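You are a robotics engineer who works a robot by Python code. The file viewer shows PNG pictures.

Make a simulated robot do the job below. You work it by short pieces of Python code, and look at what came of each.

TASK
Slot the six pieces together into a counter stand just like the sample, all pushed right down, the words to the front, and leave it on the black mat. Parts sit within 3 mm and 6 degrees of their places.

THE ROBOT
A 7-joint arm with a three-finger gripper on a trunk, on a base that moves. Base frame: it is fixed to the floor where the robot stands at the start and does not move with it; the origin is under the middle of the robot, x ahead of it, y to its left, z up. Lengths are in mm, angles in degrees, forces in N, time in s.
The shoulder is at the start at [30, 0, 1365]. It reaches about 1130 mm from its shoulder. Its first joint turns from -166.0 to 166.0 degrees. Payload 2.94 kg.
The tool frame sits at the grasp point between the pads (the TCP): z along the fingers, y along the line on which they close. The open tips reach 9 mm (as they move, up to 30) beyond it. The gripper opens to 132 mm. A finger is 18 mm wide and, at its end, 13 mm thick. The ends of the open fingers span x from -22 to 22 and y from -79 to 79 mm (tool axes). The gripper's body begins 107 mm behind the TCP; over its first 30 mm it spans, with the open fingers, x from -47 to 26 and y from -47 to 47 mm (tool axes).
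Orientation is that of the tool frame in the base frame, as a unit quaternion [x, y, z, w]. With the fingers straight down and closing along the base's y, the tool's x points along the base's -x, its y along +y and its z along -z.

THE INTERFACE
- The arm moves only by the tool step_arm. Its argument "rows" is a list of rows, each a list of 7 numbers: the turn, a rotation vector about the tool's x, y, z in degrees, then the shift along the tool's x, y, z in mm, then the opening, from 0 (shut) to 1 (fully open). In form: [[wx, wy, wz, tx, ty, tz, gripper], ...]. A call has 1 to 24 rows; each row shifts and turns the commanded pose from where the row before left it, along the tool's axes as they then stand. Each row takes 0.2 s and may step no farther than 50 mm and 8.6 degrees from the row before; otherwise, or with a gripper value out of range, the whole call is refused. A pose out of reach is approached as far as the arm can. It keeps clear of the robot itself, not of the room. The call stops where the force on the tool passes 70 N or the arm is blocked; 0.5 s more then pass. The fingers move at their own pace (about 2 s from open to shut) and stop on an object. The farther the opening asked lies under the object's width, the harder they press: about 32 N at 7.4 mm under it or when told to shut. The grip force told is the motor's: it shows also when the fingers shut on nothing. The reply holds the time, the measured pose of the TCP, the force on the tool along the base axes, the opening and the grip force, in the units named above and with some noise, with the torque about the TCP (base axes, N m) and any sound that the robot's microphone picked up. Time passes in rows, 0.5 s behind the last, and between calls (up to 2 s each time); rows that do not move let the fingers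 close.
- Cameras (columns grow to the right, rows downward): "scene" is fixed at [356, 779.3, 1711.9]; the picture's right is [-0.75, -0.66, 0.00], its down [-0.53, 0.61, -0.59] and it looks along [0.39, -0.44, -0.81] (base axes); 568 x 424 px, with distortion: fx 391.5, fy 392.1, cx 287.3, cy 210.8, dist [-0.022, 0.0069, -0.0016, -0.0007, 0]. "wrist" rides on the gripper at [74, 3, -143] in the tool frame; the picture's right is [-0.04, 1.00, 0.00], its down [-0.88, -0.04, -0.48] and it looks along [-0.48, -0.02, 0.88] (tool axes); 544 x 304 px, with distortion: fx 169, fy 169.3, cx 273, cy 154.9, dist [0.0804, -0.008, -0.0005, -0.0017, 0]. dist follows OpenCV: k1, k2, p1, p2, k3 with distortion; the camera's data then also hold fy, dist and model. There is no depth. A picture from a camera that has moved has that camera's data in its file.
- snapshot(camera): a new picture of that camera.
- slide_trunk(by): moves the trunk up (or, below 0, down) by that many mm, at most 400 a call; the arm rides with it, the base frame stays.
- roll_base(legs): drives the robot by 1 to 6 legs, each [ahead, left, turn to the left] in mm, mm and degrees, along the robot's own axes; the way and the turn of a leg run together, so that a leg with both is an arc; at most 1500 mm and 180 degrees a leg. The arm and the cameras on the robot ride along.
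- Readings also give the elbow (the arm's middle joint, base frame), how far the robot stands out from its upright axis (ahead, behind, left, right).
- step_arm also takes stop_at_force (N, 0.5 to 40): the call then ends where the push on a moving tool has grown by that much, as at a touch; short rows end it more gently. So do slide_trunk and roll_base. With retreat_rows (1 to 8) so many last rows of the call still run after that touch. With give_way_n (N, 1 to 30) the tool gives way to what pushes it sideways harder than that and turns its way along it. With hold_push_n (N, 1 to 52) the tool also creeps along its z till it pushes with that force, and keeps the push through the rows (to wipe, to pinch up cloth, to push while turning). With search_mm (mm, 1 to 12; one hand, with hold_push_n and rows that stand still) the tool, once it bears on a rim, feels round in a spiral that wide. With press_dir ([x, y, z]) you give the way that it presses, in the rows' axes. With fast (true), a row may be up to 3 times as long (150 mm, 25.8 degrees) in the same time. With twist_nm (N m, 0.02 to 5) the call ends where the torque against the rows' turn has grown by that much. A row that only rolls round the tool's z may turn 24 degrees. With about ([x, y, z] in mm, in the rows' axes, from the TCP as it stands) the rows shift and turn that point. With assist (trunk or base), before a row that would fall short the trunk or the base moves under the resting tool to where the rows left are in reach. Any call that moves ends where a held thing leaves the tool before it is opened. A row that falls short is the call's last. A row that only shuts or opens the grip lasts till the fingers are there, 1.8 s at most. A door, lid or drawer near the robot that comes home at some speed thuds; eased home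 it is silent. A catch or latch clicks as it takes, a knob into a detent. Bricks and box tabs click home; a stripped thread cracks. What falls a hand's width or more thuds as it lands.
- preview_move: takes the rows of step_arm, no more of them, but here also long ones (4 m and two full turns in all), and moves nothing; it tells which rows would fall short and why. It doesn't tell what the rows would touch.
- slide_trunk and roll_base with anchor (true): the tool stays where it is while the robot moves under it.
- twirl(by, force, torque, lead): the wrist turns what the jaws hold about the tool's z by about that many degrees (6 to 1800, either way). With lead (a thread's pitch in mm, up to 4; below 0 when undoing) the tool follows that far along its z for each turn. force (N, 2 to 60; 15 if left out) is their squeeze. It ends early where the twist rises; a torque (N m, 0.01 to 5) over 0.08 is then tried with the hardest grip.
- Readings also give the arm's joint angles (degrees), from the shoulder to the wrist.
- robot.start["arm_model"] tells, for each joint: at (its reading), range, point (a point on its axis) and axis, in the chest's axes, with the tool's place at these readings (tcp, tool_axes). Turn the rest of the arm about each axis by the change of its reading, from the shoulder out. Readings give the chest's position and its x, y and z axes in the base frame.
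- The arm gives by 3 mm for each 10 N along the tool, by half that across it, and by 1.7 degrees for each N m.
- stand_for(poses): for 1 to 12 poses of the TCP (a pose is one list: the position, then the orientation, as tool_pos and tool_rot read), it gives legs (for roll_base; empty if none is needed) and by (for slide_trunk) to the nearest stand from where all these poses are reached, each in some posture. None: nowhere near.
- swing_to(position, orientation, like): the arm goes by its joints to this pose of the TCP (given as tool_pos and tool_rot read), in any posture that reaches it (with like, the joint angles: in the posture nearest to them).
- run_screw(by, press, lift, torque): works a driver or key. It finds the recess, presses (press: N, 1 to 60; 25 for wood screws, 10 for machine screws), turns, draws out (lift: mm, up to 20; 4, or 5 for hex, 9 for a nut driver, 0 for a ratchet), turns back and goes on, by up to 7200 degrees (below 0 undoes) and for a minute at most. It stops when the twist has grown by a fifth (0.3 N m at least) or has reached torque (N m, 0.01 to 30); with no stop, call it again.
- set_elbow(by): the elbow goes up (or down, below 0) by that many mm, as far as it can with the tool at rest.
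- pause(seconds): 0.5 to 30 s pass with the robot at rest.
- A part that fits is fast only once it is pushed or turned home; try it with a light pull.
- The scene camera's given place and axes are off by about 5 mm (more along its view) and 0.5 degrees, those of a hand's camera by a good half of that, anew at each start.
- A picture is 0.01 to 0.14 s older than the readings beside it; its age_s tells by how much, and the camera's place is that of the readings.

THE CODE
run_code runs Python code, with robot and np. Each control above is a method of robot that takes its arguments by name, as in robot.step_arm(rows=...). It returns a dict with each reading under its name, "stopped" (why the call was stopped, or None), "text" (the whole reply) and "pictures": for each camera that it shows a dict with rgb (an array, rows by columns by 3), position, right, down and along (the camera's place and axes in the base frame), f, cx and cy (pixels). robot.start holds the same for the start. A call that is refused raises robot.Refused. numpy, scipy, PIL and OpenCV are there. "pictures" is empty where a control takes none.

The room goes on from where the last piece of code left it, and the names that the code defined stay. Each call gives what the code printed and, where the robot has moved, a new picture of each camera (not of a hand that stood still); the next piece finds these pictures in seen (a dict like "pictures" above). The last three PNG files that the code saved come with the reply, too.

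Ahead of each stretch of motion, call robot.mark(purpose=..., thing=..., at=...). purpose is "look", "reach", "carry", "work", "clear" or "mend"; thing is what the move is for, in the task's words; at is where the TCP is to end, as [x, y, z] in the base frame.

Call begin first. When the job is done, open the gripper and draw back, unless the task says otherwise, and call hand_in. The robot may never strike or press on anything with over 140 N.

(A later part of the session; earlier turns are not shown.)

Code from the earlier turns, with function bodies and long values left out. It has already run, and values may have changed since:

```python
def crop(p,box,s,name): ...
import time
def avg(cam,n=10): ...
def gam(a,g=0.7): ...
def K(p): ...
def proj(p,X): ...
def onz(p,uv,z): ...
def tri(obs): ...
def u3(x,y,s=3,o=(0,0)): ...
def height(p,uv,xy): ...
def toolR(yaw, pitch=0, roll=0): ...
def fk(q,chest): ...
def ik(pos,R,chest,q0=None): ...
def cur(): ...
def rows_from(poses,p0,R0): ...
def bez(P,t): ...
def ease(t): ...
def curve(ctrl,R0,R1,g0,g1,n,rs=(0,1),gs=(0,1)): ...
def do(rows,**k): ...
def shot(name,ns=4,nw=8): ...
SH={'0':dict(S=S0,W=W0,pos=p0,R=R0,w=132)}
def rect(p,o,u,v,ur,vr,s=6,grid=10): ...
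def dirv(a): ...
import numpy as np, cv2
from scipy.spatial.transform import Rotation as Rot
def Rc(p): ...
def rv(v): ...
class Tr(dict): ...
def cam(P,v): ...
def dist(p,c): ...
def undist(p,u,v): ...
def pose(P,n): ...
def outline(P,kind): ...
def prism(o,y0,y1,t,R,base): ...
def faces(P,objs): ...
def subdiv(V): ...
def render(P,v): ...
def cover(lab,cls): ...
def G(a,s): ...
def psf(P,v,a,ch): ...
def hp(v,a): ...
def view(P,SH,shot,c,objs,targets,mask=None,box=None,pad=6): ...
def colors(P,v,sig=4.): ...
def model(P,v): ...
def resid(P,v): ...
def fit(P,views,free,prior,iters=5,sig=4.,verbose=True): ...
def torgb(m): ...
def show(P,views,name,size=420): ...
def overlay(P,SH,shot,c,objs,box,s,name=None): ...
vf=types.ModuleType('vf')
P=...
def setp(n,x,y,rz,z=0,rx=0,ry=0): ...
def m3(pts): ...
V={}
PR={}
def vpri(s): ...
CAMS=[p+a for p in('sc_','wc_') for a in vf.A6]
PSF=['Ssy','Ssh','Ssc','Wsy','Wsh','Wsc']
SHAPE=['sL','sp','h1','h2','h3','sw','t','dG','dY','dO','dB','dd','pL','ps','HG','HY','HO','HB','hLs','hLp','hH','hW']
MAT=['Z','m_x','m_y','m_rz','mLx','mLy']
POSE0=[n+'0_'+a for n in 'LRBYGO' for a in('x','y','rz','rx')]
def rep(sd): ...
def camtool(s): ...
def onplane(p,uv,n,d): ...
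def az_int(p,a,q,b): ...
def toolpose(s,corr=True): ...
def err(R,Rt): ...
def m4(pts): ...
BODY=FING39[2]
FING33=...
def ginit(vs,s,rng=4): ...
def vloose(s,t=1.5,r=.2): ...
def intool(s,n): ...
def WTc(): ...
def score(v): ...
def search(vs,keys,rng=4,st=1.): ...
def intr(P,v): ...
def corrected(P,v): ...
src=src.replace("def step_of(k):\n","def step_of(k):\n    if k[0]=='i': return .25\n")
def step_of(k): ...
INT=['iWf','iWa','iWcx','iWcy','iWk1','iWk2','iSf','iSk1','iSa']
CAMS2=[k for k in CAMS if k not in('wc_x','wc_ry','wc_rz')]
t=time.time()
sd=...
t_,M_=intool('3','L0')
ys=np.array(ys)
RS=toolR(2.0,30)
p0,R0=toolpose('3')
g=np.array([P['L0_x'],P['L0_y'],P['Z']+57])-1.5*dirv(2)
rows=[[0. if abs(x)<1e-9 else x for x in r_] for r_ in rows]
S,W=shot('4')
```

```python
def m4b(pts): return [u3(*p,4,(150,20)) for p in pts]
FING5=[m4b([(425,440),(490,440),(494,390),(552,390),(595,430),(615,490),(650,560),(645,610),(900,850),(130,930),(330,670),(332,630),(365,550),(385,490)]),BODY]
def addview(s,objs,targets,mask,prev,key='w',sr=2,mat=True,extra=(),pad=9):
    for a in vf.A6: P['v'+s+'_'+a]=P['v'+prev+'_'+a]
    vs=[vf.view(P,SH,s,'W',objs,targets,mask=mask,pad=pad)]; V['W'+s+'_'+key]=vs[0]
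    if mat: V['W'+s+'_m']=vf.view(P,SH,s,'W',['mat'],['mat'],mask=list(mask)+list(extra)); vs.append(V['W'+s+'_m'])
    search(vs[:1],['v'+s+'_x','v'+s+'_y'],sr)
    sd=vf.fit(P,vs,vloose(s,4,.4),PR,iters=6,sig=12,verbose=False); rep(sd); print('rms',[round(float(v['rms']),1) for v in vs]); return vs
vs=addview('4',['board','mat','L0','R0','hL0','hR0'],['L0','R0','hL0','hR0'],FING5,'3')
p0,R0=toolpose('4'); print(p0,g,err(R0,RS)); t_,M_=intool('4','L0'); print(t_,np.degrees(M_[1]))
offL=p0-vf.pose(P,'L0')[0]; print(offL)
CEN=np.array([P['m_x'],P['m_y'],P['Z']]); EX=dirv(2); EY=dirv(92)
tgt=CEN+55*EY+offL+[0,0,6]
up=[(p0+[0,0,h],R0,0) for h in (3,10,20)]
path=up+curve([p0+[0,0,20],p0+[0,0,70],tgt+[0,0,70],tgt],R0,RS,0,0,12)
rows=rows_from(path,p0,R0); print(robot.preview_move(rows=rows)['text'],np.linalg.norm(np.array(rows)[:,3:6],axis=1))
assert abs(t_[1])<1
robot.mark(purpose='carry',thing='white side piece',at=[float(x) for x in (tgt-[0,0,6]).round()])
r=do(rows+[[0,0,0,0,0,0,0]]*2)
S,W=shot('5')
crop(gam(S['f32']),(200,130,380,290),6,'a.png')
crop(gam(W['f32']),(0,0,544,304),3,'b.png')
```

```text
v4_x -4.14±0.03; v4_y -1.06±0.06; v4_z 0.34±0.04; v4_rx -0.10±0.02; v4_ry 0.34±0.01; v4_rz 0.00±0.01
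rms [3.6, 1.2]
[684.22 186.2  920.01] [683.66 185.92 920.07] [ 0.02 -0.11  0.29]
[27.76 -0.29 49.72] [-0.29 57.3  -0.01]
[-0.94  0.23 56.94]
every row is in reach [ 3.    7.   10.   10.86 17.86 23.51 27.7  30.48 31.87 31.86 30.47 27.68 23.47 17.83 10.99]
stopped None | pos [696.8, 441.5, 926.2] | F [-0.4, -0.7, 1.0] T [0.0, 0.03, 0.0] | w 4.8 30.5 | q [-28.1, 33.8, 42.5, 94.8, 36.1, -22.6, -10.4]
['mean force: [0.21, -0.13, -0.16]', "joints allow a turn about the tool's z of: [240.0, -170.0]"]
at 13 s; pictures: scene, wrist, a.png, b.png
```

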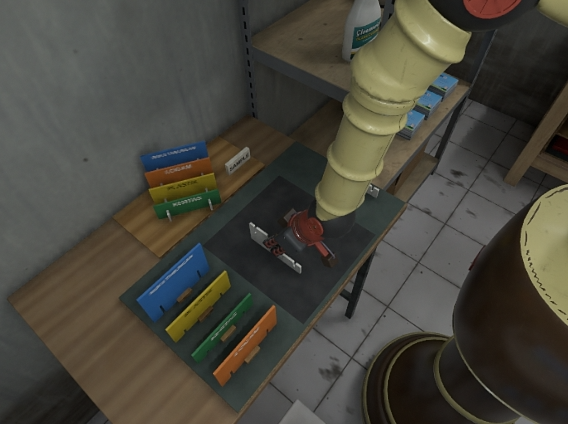

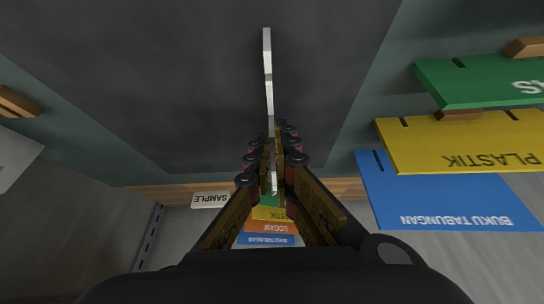

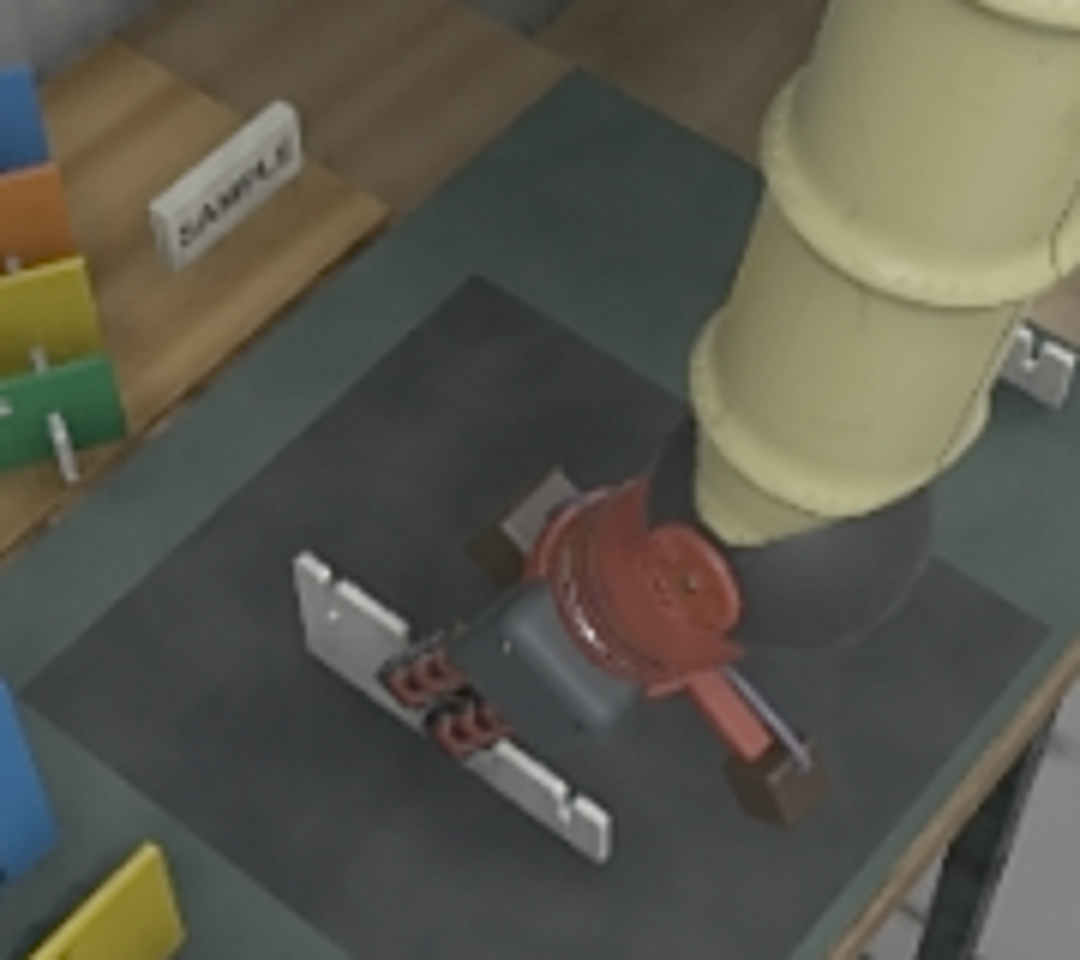

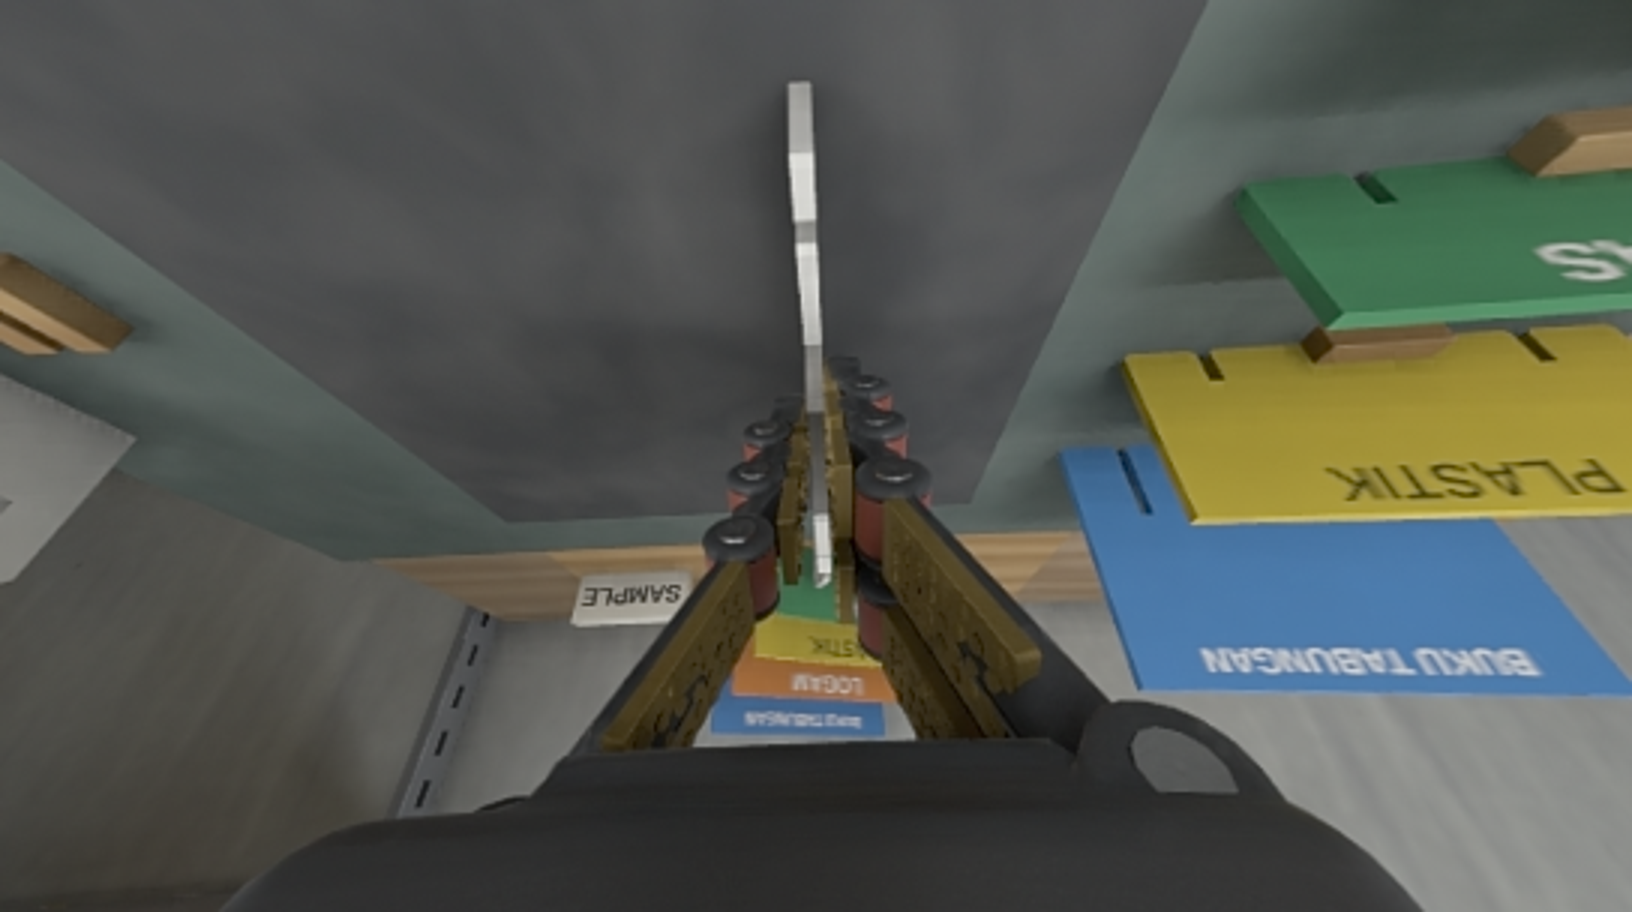

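```python
def txtmask(s,c,n,prev=None):
    t,R=vf.pose(P,n); H=P['H'+n[0]]; w={'B':62,'Y':44,'G':44,'O':40}[n[0]]
    X=vf.subdiv(np.array([[-w,2.6,H-20],[w,2.6,H-20],[w,2.6,H-3],[-w,2.6,H-3]]))@R.T+t
    v=dict(pic=SH[s][c],cam=c,shot=s); cc,Rr=vf.cam(P,v); return vf.dist(vf.intr(P,v),(X-cc)@Rr)
for a in vf.A6: P['v5_'+a]=P['v4_'+a]
vs=addview('5',['board','mat','G0','Y0','B0','hG0','hY0'],['G0','Y0','B0','hG0','hY0'],FING5+[txtmask('5','W',n) for n in('G0','Y0','B0')],'4',key='p')
def setpose(n,t,M):
    e=Rot.from_matrix(M).as_euler('ZXY',degrees=True); setp(n,t[0],t[1],e[0],t[2]-P['Z'],e[1],e[2])
def held(n,s,n0,s0):
    t,M=intool(s0,n0); p,R=toolpose(s); setpose(n,p+R.apply(t),R.as_matrix()@M)
held('L5','5','L0','4'); print([round(P['L5_'+a],2) for a in vf.A6])
def m6(pts,o=(200,130),s=6): return [u3(*p,s,o) for p in pts]
V['S5_L']=vf.view(P,SH,'5','S',['L5'],['L5'],mask=[m6([(372,665),(410,640),(470,600),(560,720),(500,742),(465,765),(420,730),(395,705)])])
V['W5_L']=vf.view(P,SH,'5','W',['L5'],['L5'],mask=FING5)
L5=['L5_'+a for a in vf.A6]
sd=vf.fit(P,[V['S5_L'],V['W5_L']],L5,PR,iters=5,sig=10,verbose=False); rep(sd)
SHAPE+=['fl']; P['fh']=12
t=time.time()
sd=vf.fit(P,list(V.values()),[k for k in CAMS if k[0]=='s']+INT+MAT+POSE0+L5+SHAPE+sum([vloose(s,4,.4) for s in '012345'],[]),PR,iters=7,sig=10,verbose=False); rep(sd); print(time.time()-t)
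print(toolpose('5')[0],tgt,err(toolpose('5')[1],RS),err(toolpose('5',False)[1],RS),err(SH['5']['R'],RS))
print(intool('5','L5')[0],intool('4','L0')[0],np.degrees(intool('5','L5')[1][1]))
vf.show(P,[V[k] for k in('W5_p','S5_L','W5_L')],'a.png',480)
crop(gam(SH['5']['W']['f32'],.8),(345,35,544,185),7,'b.png')
```

```text
v5_x -2.67±0.06; v5_y 0.16±0.06; v5_z -1.56±0.07; v5_rx -0.00±0.01; v5_ry 0.36±0.02; v5_rz -0.01±0.01
rms [2.3, 1.4]
[695.11, 439.82, 6.25, -0.09, 0.31, 1.54]
L5_x 694.98±0.08; L5_y 439.60±0.04; L5_z 6.89±0.09; L5_rx -0.48±0.05; L5_ry -0.19±0.06; L5_rz 1.50±0.02
sc_x 1.42±0.08; sc_y -0.45±0.08; sc_z 4.33±0.11; sc_rx -0.22±0.01; sc_ry -0.23±0.01; sc_rz 0.08±0.01; iWf 0.05±0.02; iWa -0.06±0.03; iWcx -0.18±0.02; iWcy -0.34±0.03; iWk1 -0.11±0.02; iWk2 -0.19±0.05; iSf 0.30±0.03; iSk1 -0.25±0.07; iSa -0.25±0.04; Z 863.19±0.05; m_x 698.94±0.11; m_y 382.33±0.08; m_rz 2.05±0.03; mLx 319.60±0.16; mLy 300.21±0.10; L0_x 685.51±0.06; L0_y 186.53±0.08; L0_rz 2.01±0.01; L0_rx -0.06±0.03; R0_x 687.99±0.05; R0_y 126.60±0.09; R0_rz 2.03±0.02; R0_rx 0.03±0.03; B0_x 789.36±0.10; B0_y 656.48±0.11; B0_rz 92.13±0.04; B0_rx -0.02±0.04; Y0_x 719.31±0.06; Y0_y 654.03±0.08; Y0_rz 92.16±0.02; Y0_rx 0.04±0.04; G0_x 649.11±0.08; G0_y 651.37±0.11; G0_rz 92.07±0.05; G0_rx 0.03±0.05; O0_x 578.92±0.11; O0_y 649.31±0.15; O0_rz 92.07±0.05; O0_rx -0.01±0.04; L5_x 695.33±0.09; L5_y 439.31±0.08; L5_z 5.59±0.11; L5_rx -0.44±0.06; L5_ry -0.43±0.07; L5_rz 1.55±0.02; sL 154.84±0.06; sp 40.21±0.03; h1 31.63±0.05; h2 49.66±0.05; h3 67.54±0.07; sw 6.59±0.03; t 5.14±0.01; dG 15.06±0.12; dY 15.85±0.14; dO 27.78±0.21; dB 40.13±0.25; dd 0.41±0.16; pL 170.49±0.07; ps 110.61±0.11; HG 55.10±0.08; HY 75.17±0.06; HO 97.13±0.23; HB 118.32±0.09; hLs 28.64±0.19; hLp 39.02±0.16; hH 11.28±0.08; hW 12.97±0.06; fl -0.84±0.13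; v0_x 0.42±0.14; v0_y -1.50±0.19; v0_z -0.71±0.13; v0_rx -0.09±0.02; v0_ry -0.27±0.01; v0_rz -0.09±0.03; v1_x -4.26±0.14; v1_y -0.03±0.16; v1_z 1.43±0.14; v1_rx 0.02±0.02; v1_ry 0.21±0.02; v1_rz -0.04±0.02; v2_x -2.47±0.11; v2_y 0.41±0.13; v2_z -0.90±0.09; v2_rx -0.02±0.02; v2_ry 0.23±0.01; v2_rz -0.11±0.01; v3_x -2.32±0.09; v3_y 1.19±0.08; v3_z 0.48±0.07; v3_rx -0.02±0.02; v3_ry 0.24±0.01; v3_rz -0.03±0.01; v4_x -3.66±0.09; v4_y -1.02±0.08; v4_z 0.70±0.06; v4_rx -0.14±0.02; v4_ry 0.36±0.01; v4_rz -0.05±0.02; v5_x -2.84±0.08; v5_y -0.16±0.06; v5_z -2.35±0.07; v5_rx -0.08±0.02; v5_ry 0.26±0.01; v5_rz -0.04±0.01
98.3564817905426
[693.77 439.72 926.59] [695.68 437.19 926.01] [-0.18  0.12 -0.25] [-0.28  0.21 -0.48] [-0.14  0.09 -0.61]
[27.45 -0.27 50.9 ] [27.76 -0.23 49.53] [-0.21 57.29  0.27]
at 13 s; pictures: a.png, b.png
```

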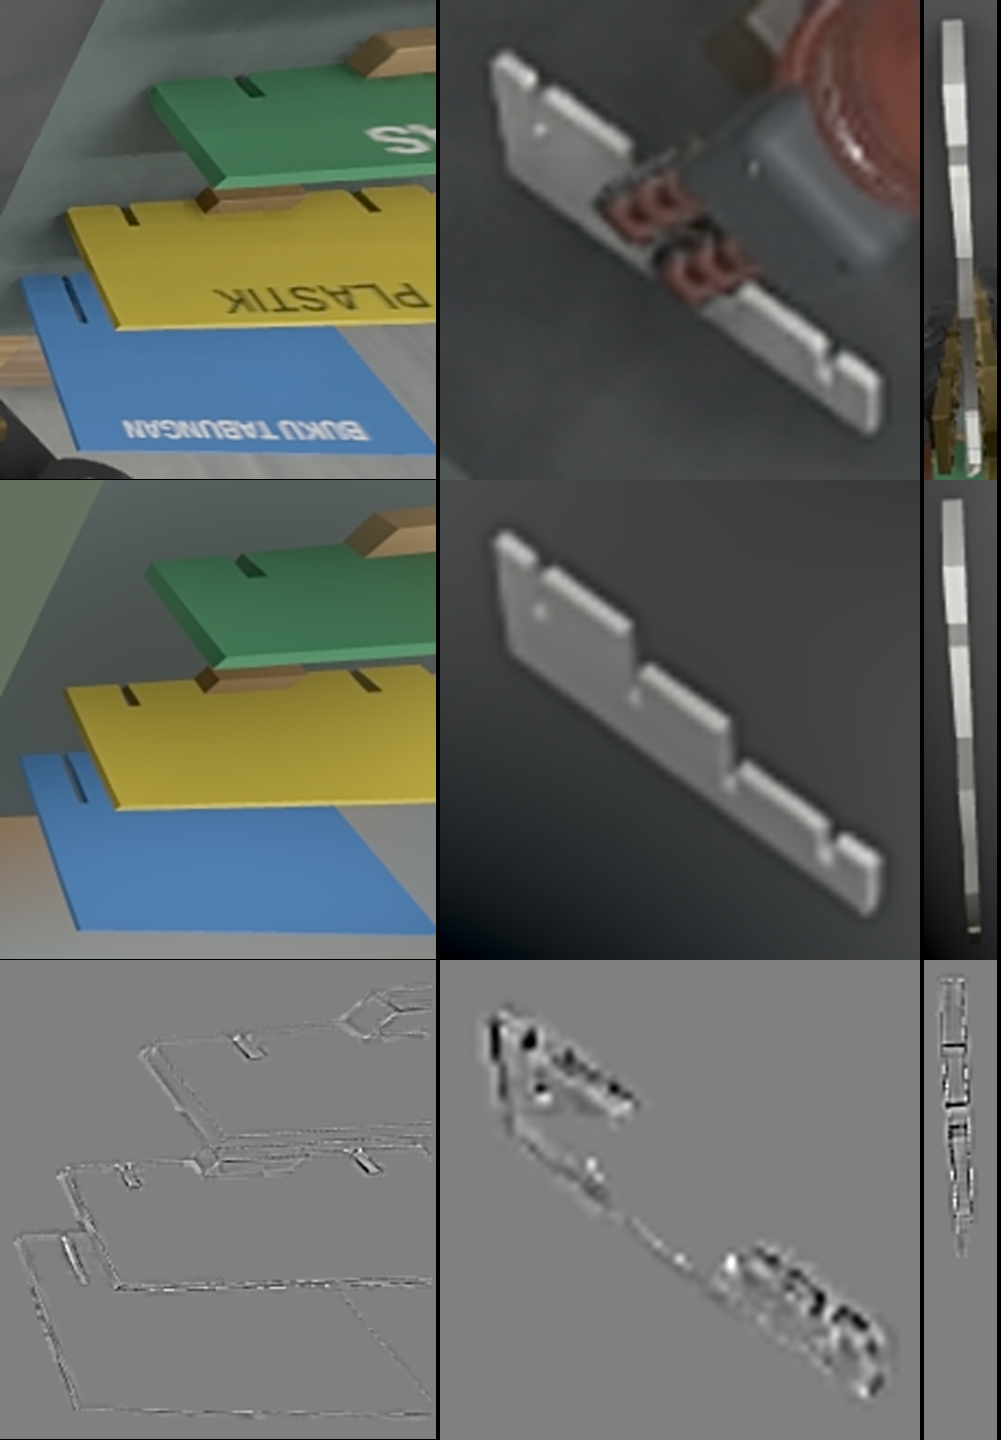

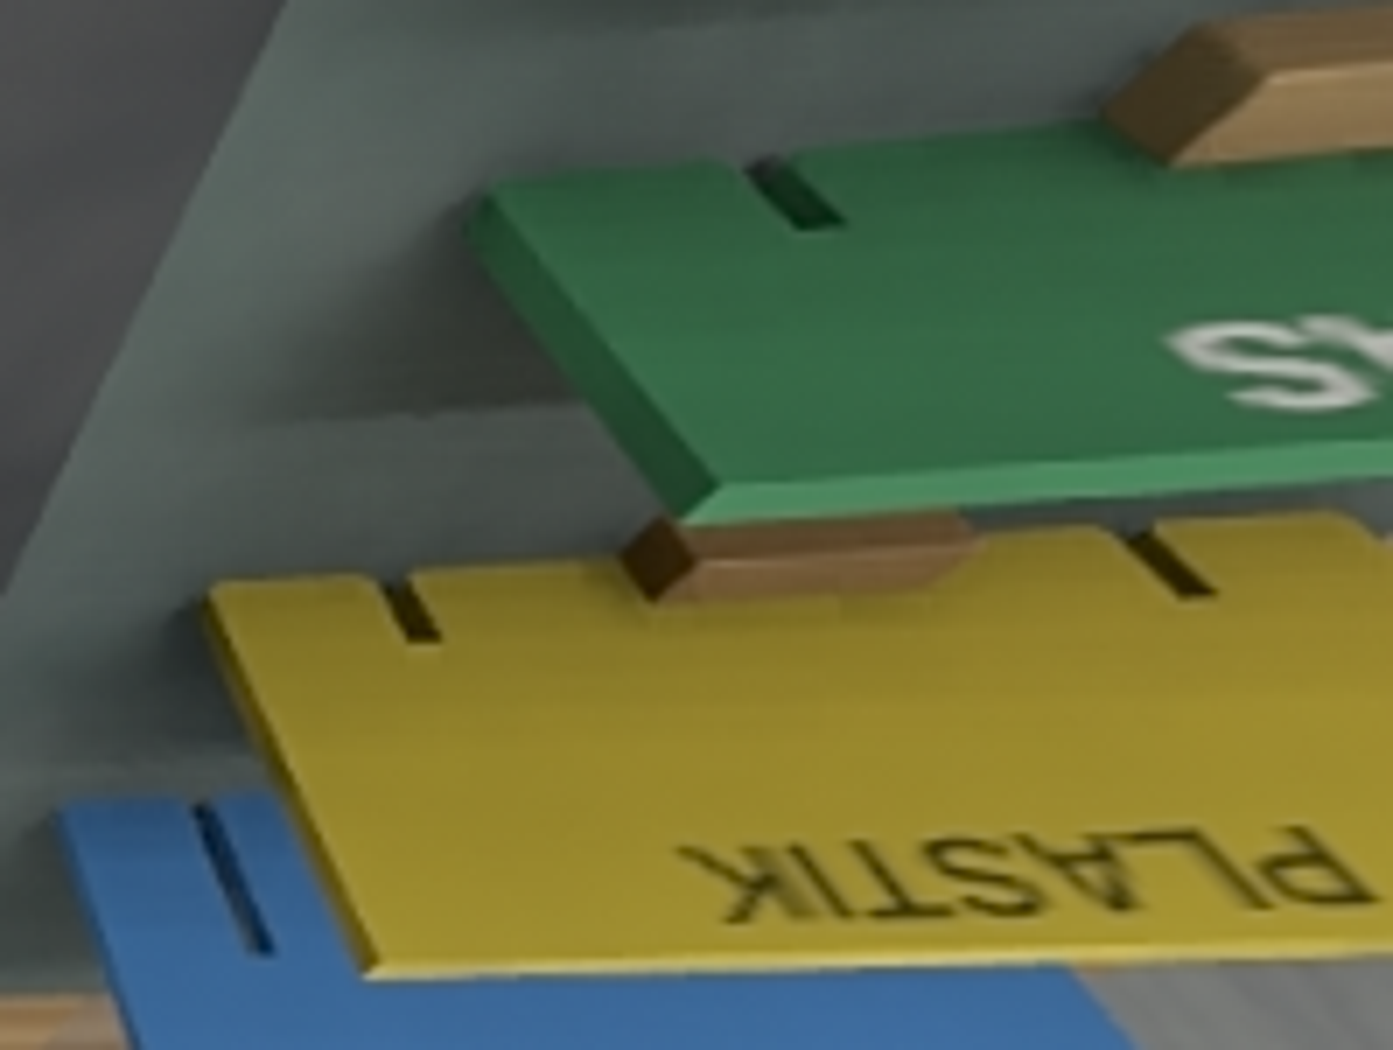

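```python
p0,R0=toolpose('5'); R1=Rot.from_rotvec([0.25,0,0.45],degrees=True)*R0
path=[(p0-[0,0,h],R1,0) for h in (1.5,3,4.2,5,5.6,6.2,6.8,7.4,8,8.6)]
r=do(rows_from(path,p0,R0),stop_at_force=2.0)
S,W=shot('6',4,6); print(toolpose('6',False)[0]-toolpose('5',False)[0],err(toolpose('6',False)[1],RS),err(SH['6']['R'],RS))
```

```text
stopped stopped in row 8: the force on the tool changed by as much as was asked; the commanded pose now lies on the row's line, as far along as the tool got | pos [698.8, 441.7, 918.9] | F [-0.2, 0.3, 1.2] T [-0.02, -0.03, -0.03] | w 4.8 30.2 | q [-27.6, 34.1, 43.5, 93.7, 33.6, -22.5, -8.6]
["joints allow a turn about the tool's z of: [240.0, -170.0]", "stopped in row 8: the force on the tool changed by as much as was asked; the commanded pose now lies on the row's line, as far along as the tool got"]
[ 3.04  0.14 -4.3 ] [ 0.34  0.04 -0.06] [ 0.3   0.1  -0.02]
at 15 s; pictures: scene, wrist
```

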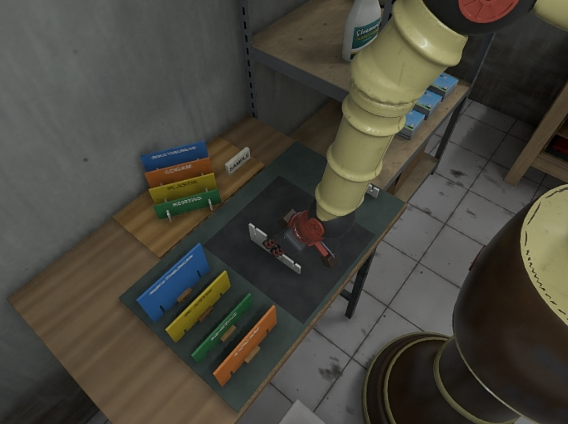

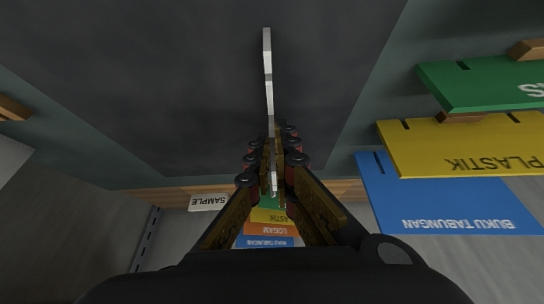

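```python
src=src.replace("""        o=[(-L,0),(L,0),(L,h[4])]
        for i in (3,2,1,0):
            x=(i-1.5)*p; o+=[(x+w,h[i+1]),(x+w,d[i]),(x-w,d[i]),(x-w,h[i])]""","""        Lb=L+P['sLb']; c=P['sch']; o=[(-L,0),(Lb,0),(Lb,h[4])]
        for i in (3,2,1,0):
            x=(i-1.5)*p; o+=[(x+w+c,h[i+1]),(x+w,h[i+1]-c),(x+w,d[i]),(x-w,d[i]),(x-w,h[i]-c),(x-w-c,h[i])]""")
src=src.replace("fl=P['fl']; fh=P['fh']","fl=P['fl']; fh=fl; w=P['psw']/2").replace("1 if abs(nn[2])>.8","1 if (nn[2]>.6 and (l>8 or nn[2]<.9))")
open('vf.py','w').write(src); exec(src,vf.__dict__)
P.update(sch=1.5,fl=1.5,psw=5.8,sw=6.0,sLb=0); SHAPE+=['sch','psw','sLb']
for a in vf.A6: P['v6_'+a]=P['v5_'+a]
vs=addview('6',['board','mat','G0','Y0','B0','hG0','hY0'],['G0','Y0','B0','hG0','hY0'],FING5+[txtmask('6','W',n) for n in('G0','Y0','B0')],'5',key='p',sr=3)
held('L6','6','L0','4')
V['S6_L']=vf.view(P,SH,'6','S',['L6'],['L6'],mask=[m6([(372,670),(410,640),(470,600),(560,720),(502,747),(465,770),(420,735),(395,710)])])
V['W6_L']=vf.view(P,SH,'6','W',['L6'],['L6'],mask=FING5)
L6=['L6_'+a for a in vf.A6]
sd=vf.fit(P,[V['S6_L'],V['W6_L']],L6,PR,iters=5,sig=10,verbose=False); rep(sd)
sd=vf.fit(P,list(V.values()),[k for k in CAMS if k[0]=='s']+INT+MAT+POSE0+L5+L6+SHAPE+sum([vloose(s,4,.4) for s in '0123456'],[]),PR,iters=8,sig=10,verbose=False); rep(sd)
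for s in '23456': print(s,toolpose(s)[0],toolpose(s)[0]-toolpose(s,False)[0],toolpose(s)[0]-SH[s]['pos'],err(toolpose(s)[1],RS))
vf.show(P,[V[k] for k in('W6_p','S6_L','W6_L','W4_w')],'a.png',480)
```

```text
v6_x -3.06±0.05; v6_y -1.73±0.05; v6_z -2.58±0.05; v6_rx 0.01±0.01; v6_ry 0.23±0.01; v6_rz -0.15±0.01
rms [1.8, 0.9]
L6_x 696.79±0.08; L6_y 439.77±0.04; L6_z 0.62±0.10; L6_rx 0.17±0.06; L6_ry 0.31±0.07; L6_rz 2.04±0.02
sc_x 1.80±0.08; sc_y -0.51±0.08; sc_z 3.49±0.10; sc_rx -0.23±0.01; sc_ry -0.24±0.01; sc_rz 0.06±0.01; iWf -0.13±0.02; iWa 0.02±0.03; iWcx -0.12±0.02; iWcy -0.32±0.02; iWk1 0.06±0.02; iWk2 -0.35±0.04; iSf 0.42±0.03; iSk1 -0.32±0.06; iSa -0.16±0.04; Z 863.21±0.05; m_x 698.66±0.10; m_y 382.42±0.07; m_rz 2.08±0.03; mLx 319.44±0.16; mLy 299.98±0.08; L0_x 685.53±0.05; L0_y 186.69±0.07; L0_rz 2.05±0.01; L0_rx -0.05±0.03; R0_x 687.79±0.05; R0_y 126.62±0.08; R0_rz 2.03±0.02; R0_rx -0.02±0.03; B0_x 789.11±0.08; B0_y 656.36±0.09; B0_rz 92.05±0.04; B0_rx -0.01±0.04; Y0_x 719.16±0.05; Y0_y 653.90±0.07; Y0_rz 92.09±0.02; Y0_rx 0.02±0.03; G0_x 649.02±0.06; G0_y 651.28±0.09; G0_rz 92.06±0.04; G0_rx 0.00±0.04; O0_x 578.79±0.11; O0_y 649.02±0.13; O0_rz 92.05±0.05; O0_rx 0.01±0.04; L5_x 695.14±0.08; L5_y 439.32±0.07; L5_z 6.15±0.12; L5_rx -0.43±0.05; L5_ry -0.07±0.07; L5_rz 1.55±0.03; L6_x 697.03±0.08; L6_y 439.67±0.07; L6_z 0.44±0.11; L6_rx 0.08±0.06; L6_ry -0.04±0.07; L6_rz 2.05±0.03; sL 155.64±0.05; sp 40.05±0.02; h1 31.94±0.04; h2 49.95±0.05; h3 67.85±0.06; sw 5.99±0.03; t 5.10±0.01; dG 14.81±0.19; dY 15.74±0.19; dO 27.69±0.38; dB 40.08±0.28; dd 0.53±0.19; pL 170.39±0.06; ps 110.43±0.08; HG 54.98±0.07; HY 75.05±0.05; HO 96.94±0.22; HB 118.21±0.07; hLs 29.39±0.18; hLp 39.15±0.12; hH 11.31±0.06; hW 12.96±0.05; fl 1.90±0.14; sch 1.89±0.04; psw 5.36±0.07; sLb -0.50±0.04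; v0_x 0.25±0.13; v0_y -1.42±0.19; v0_z -2.60±0.13; v0_rx -0.17±0.02; v0_ry -0.34±0.01; v0_rz -0.13±0.03; v1_x -4.27±0.14; v1_y -0.51±0.16; v1_z 0.87±0.14; v1_rx -0.03±0.02; v1_ry 0.21±0.02; v1_rz -0.04±0.02; v2_x -2.36±0.10; v2_y -0.34±0.13; v2_z -1.24±0.08; v2_rx -0.09±0.02; v2_ry 0.22±0.01; v2_rz -0.07±0.01; v3_x -2.29±0.08; v3_y 1.02±0.07; v3_z -0.16±0.06; v3_rx -0.00±0.02; v3_ry 0.30±0.01; v3_rz -0.07±0.01; v4_x -3.59±0.08; v4_y -0.90±0.07; v4_z 0.18±0.06; v4_rx -0.05±0.02; v4_ry 0.39±0.01; v4_rz -0.01±0.02; v5_x -2.82±0.07; v5_y -0.52±0.06; v5_z -2.40±0.06; v5_rx -0.13±0.02; v5_ry 0.24±0.01; v5_rz -0.02±0.01; v6_x -3.13±0.07; v6_y -1.80±0.05; v6_z -2.52±0.06; v6_rx 0.05±0.01; v6_ry 0.24±0.01; v6_rz -0.14±0.01
2 [ 611.38  183.58 1040.28] [-1.18 -1.68  0.61] [ 0.28 -1.52 -0.62] [-2.34  0.07 -2.42]
3 [682.11 182.83 921.03] [ 0.38 -1.48  0.92] [ 0.11 -1.97 -0.77] [ 0.06 -0.05 -0.19]
4 [684.1  186.89 920.13] [-0.26 -2.48 -0.8 ] [-0.2  -2.61 -0.67] [ 0.03 -0.06  0.35]
5 [693.61 439.71 926.42] [-2.14 -2.13  1.1 ] [-3.19 -1.79  0.22] [-0.17  0.07 -0.27]
6 [695.62 439.53 920.64] [-3.18 -2.45 -0.39] [-3.18 -2.17  1.74] [0.35 0.08 0.22]
at 15 s; pictures: a.png
```

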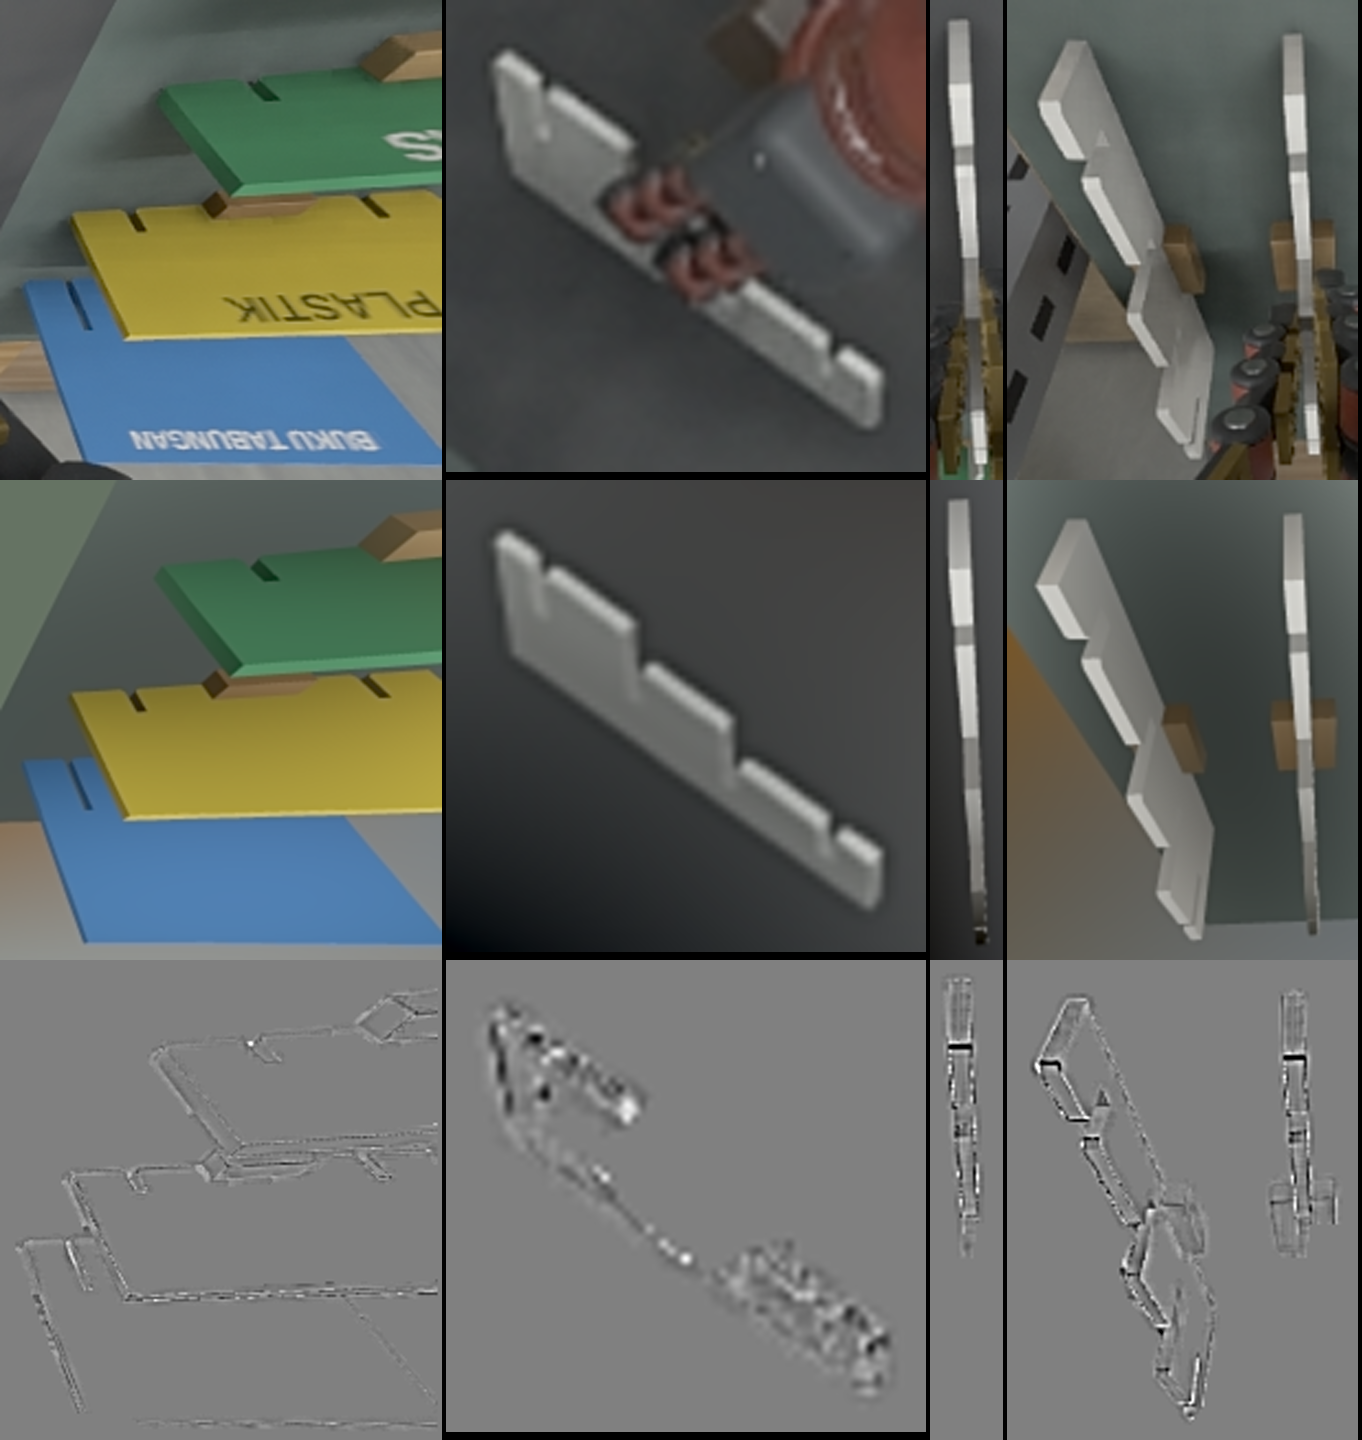

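```python
src=src.replace("o=[(-L,0),(Lb,0),(Lb,h[4])]","oc=P['soc']; o=[(-L,0),(Lb,0),(Lb,h[4]-oc),(Lb-oc,h[4])]").replace("return o+[(-L,h[0])]","return o+[(-L+oc,h[0]),(-L,h[0]-oc)]")
src=src.replace("    o=[(-L,0)]\n","    oc=P['poc']; o=[(-L,oc),(-L+oc,0)]\n").replace("return o+[(L,0),(L,H),(-L,H)]","return o+[(L-oc,0),(L,oc),(L,H),(-L,H)]")
open('vf.py','w').write(src); exec(src,vf.__dict__); P.update(soc=1.9,poc=1.9); SHAPE+=['soc','poc']
p0,R0=toolpose('6')
g=np.array([P['R0_x'],P['R0_y'],P['Z']+57])-1.5*EX
robot.mark(purpose='clear',thing='white side piece',at=[float(x) for x in (p0+[-15,0,60]).round()])
path=[(p0,R0,.25)]+[(p0+np.array([-.25,0,1])*h,R0,.25) for h in (6,20,40,62)]
top=path[-1][0]
path+=curve([top,top+[-15,-10,50],g+[-50,0,150],g+[-2.5,1.0,0]],R0,RS,.25,.25,14)
rows=rows_from(path,p0,R0); rows[0]=[0,0,0,0,0,0,.25]
print(np.array([p for p,_,_ in path])); print(robot.preview_move(rows=rows)['text'],np.linalg.norm(np.array(rows)[:,3:6],axis=1))
```

```text
[[ 695.62  439.53  920.64]
 [ 694.12  439.53  926.64]
 [ 690.62  439.53  940.64]
 [ 685.62  439.53  960.64]
 [ 680.12  439.53  982.64]
 [ 676.9   433.65  992.58]
 [ 672.94  418.26 1003.21]
 [ 668.95  395.32 1012.44]
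 [ 665.22  366.71 1019.73]
 [ 661.97  333.94 1024.65]
 [ 659.45  298.45 1026.7 ]
 [ 657.93  261.7  1025.25]
 [ 657.76  225.35 1019.56]
 [ 659.31  191.45 1008.8 ]
 [ 662.91  162.79  992.41]
 [ 668.41  142.54  971.46]
 [ 674.68  131.86  949.76]
 [ 680.16  128.13  931.78]
 [ 683.79  127.57  920.21]]
every row is in reach [ 0.    6.18 14.43 20.62 22.68 11.99 19.12 25.05 29.76 33.29 35.64 36.81 36.8  35.6  33.21 29.65 24.99 19.17 12.14]
at 15 s; pictures: scene, wrist
```

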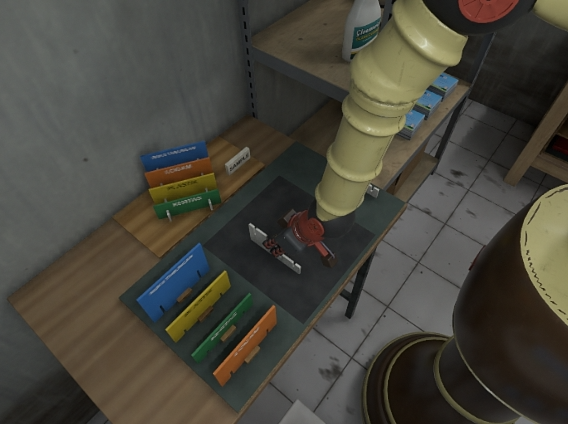

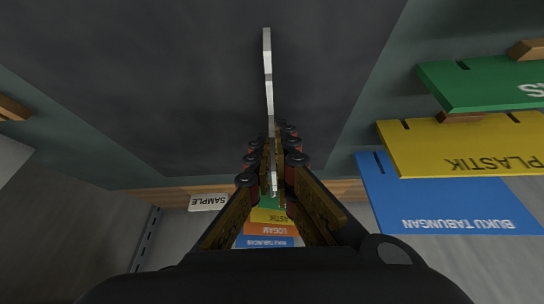

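```python
r=do(rows[:5])
S,W=shot('7',6,6)
robot.mark(purpose='reach',thing='second white side piece',at=[float(x) for x in g.round()])
path=curve([top,top+[-15,-20,35],g+[-45,0,125],g+[-25,1,70],g+[-2.5,1.0,0]],R0,RS,.25,.25,14)
r=do(rows_from(path,top,R0))
S,W=shot('8',8,8)
crop(gam(S['f32']),(220,80,450,290),5,'a.png')
crop(gam(W['f32']),(0,0,544,304),3,'b.png')
```

```text
stopped None | pos [681.1, 439.5, 984.3] | F [0.2, 0.3, -0.4] T [0.01, 0.02, -0.01] | w 32.9 0.0 | q [-28.5, 26.1, 40.5, 102.1, 38.6, -20.5, -13.1]
["joints allow a turn about the tool's z of: [250.0, -160.0]"]
stopped None | pos [684.1, 130.1, 921.9] | F [0.7, 0.4, 0.1] T [0.02, -0.02, 0.02] | w 32.9 0.1 | q [13.8, 26.8, 52.6, 96.4, -18.2, -26.2, 2.9]
["joints allow a turn about the tool's z of: [170.0, -200.0]"]
at 21 s; pictures: scene, wrist, a.png, b.png
```

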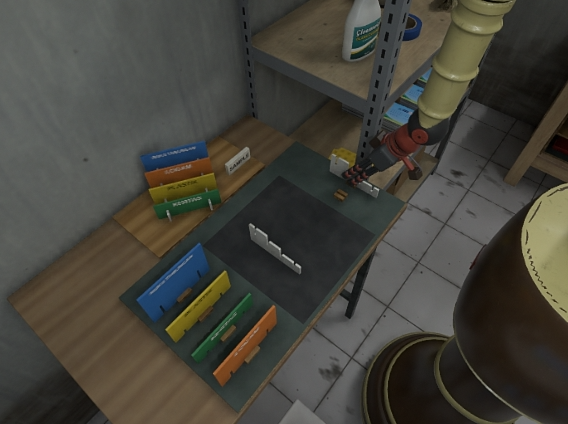

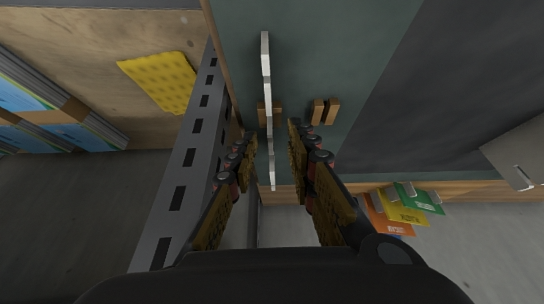

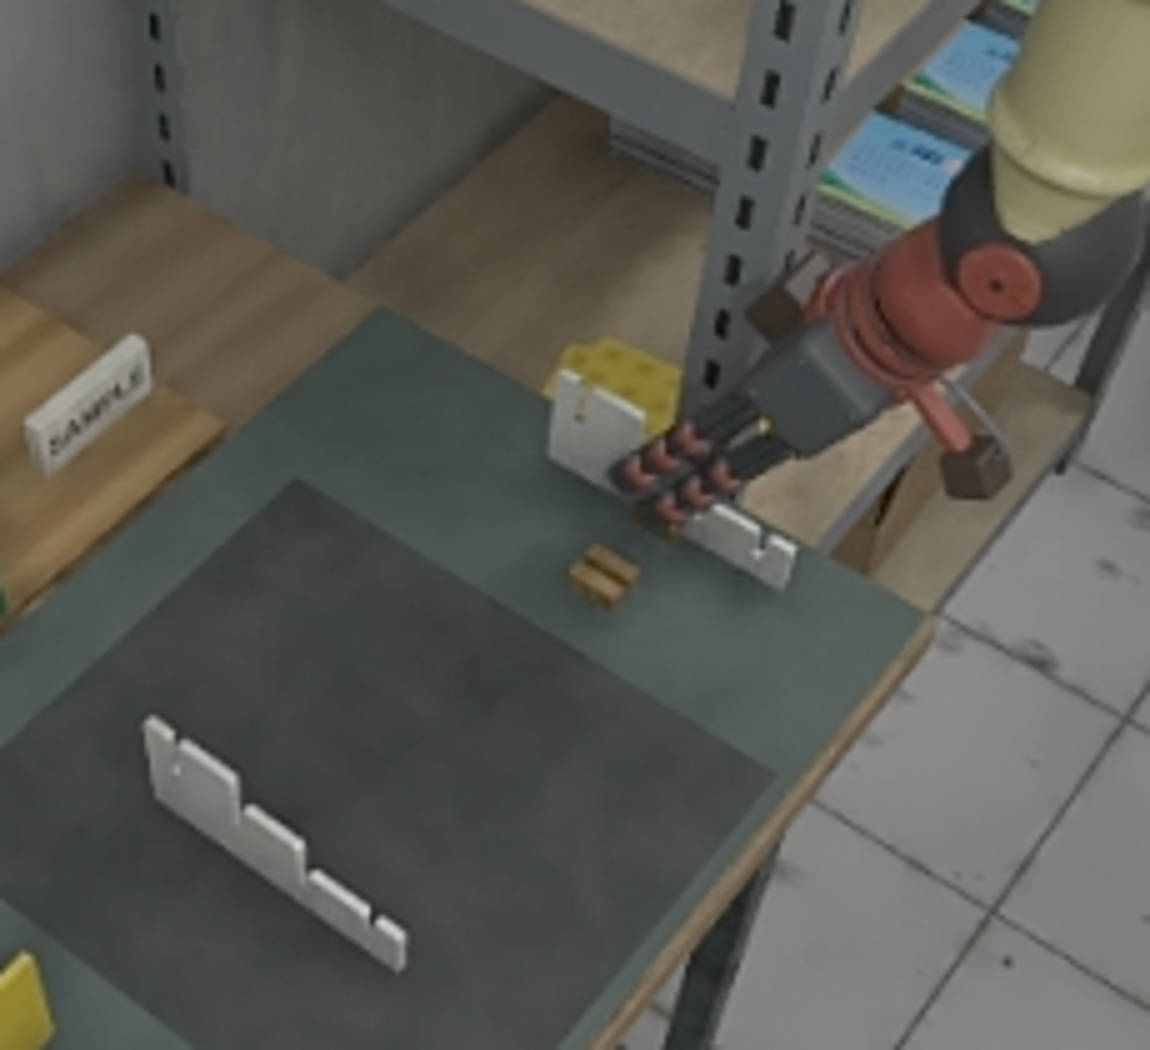

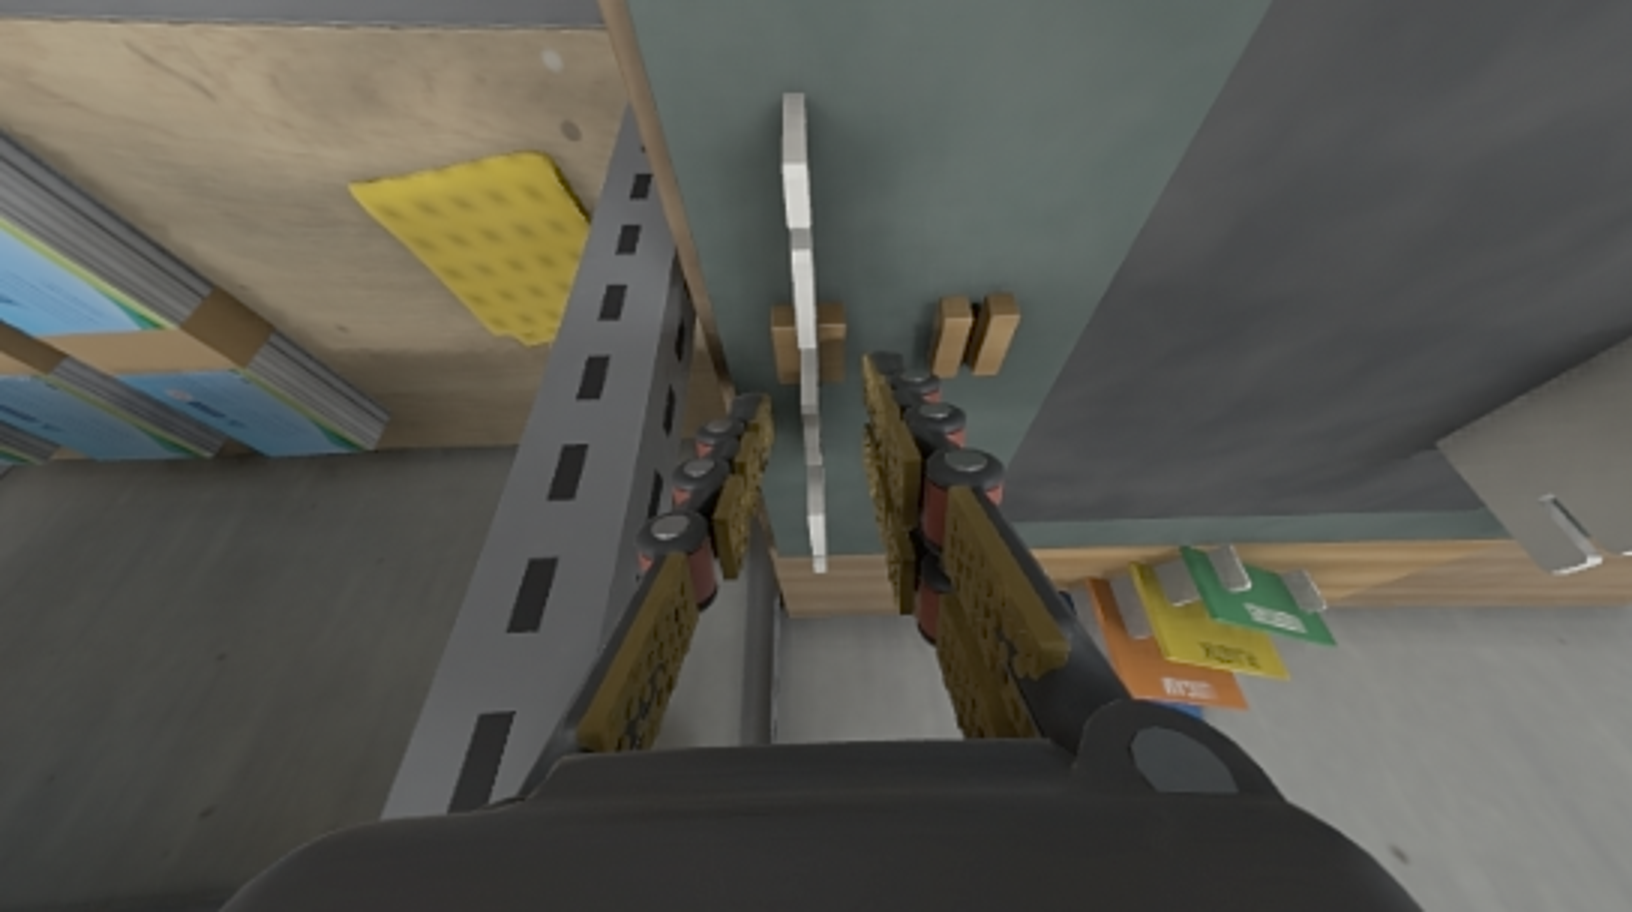

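```python
setp('L1',P['L6_x'],P['L6_y'],P['L6_rz'],z=0.2)
L1=['L1_x','L1_y','L1_rz']
V['S8_L']=vf.view(P,SH,'8','S',['L1'],['L1'])
sd=vf.fit(P,[V['S8_L']],L1,PR,iters=4,sig=10,verbose=False); rep(sd)
for a in vf.A6: P['v7_'+a]=P['v6_'+a]
vs=addview('7',['board','mat','L1','G0','Y0','B0','hG0','hY0','R0','hL0','hR0'],['L1','G0','Y0','B0','hG0','hY0','R0','hL0'],FING33+[txtmask('7','W',n) for n in('G0','Y0','B0')],'6',key='p',sr=3)
vs=addview('8',['board','mat','R0','hL0','hR0','L1'],['R0','hL0','hR0','L1'],FING33,'4',sr=3)
for s in '78': print(s,toolpose(s)[0],toolpose(s)[0]-toolpose(s,False)[0],toolpose(s)[0]-SH[s]['pos'],err(toolpose(s)[1],RS))
t_,M_=intool('8','R0'); print(t_,np.degrees(M_[1]),g,top)
vf.show(P,[V['W7_p'],V['W8_w'],V['S8_L']],'a.png',480)
```

```text
L1_x 696.59±0.07; L1_y 439.44±0.04; L1_rz 2.06±0.04
v7_x -2.68±0.03; v7_y -2.41±0.06; v7_z -2.98±0.03; v7_rx 0.15±0.01; v7_ry 0.24±0.01; v7_rz -0.04±0.00
rms [2.1, 0.9]
v8_x -2.14±0.04; v8_y 0.12±0.08; v8_z 0.57±0.05; v8_rx 0.19±0.02; v8_ry 0.39±0.01; v8_rz -0.02±0.01
rms [3.2, 1.2]
7 [678.36 438.18 985.04] [-4.04 -1.97 -0.9 ] [-2.74 -1.32  0.74] [0.42 0.18 0.25]
8 [683.75 128.31 921.22] [ 0.25 -1.05 -0.66] [-0.35 -1.79 -0.68] [0.23 0.15 0.38]
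[25.44 -2.1  52.28] [-0.35 57.29  0.26] [686.29 126.57 920.21] [680.12 439.53 982.64]
at 21 s; pictures: a.png
```

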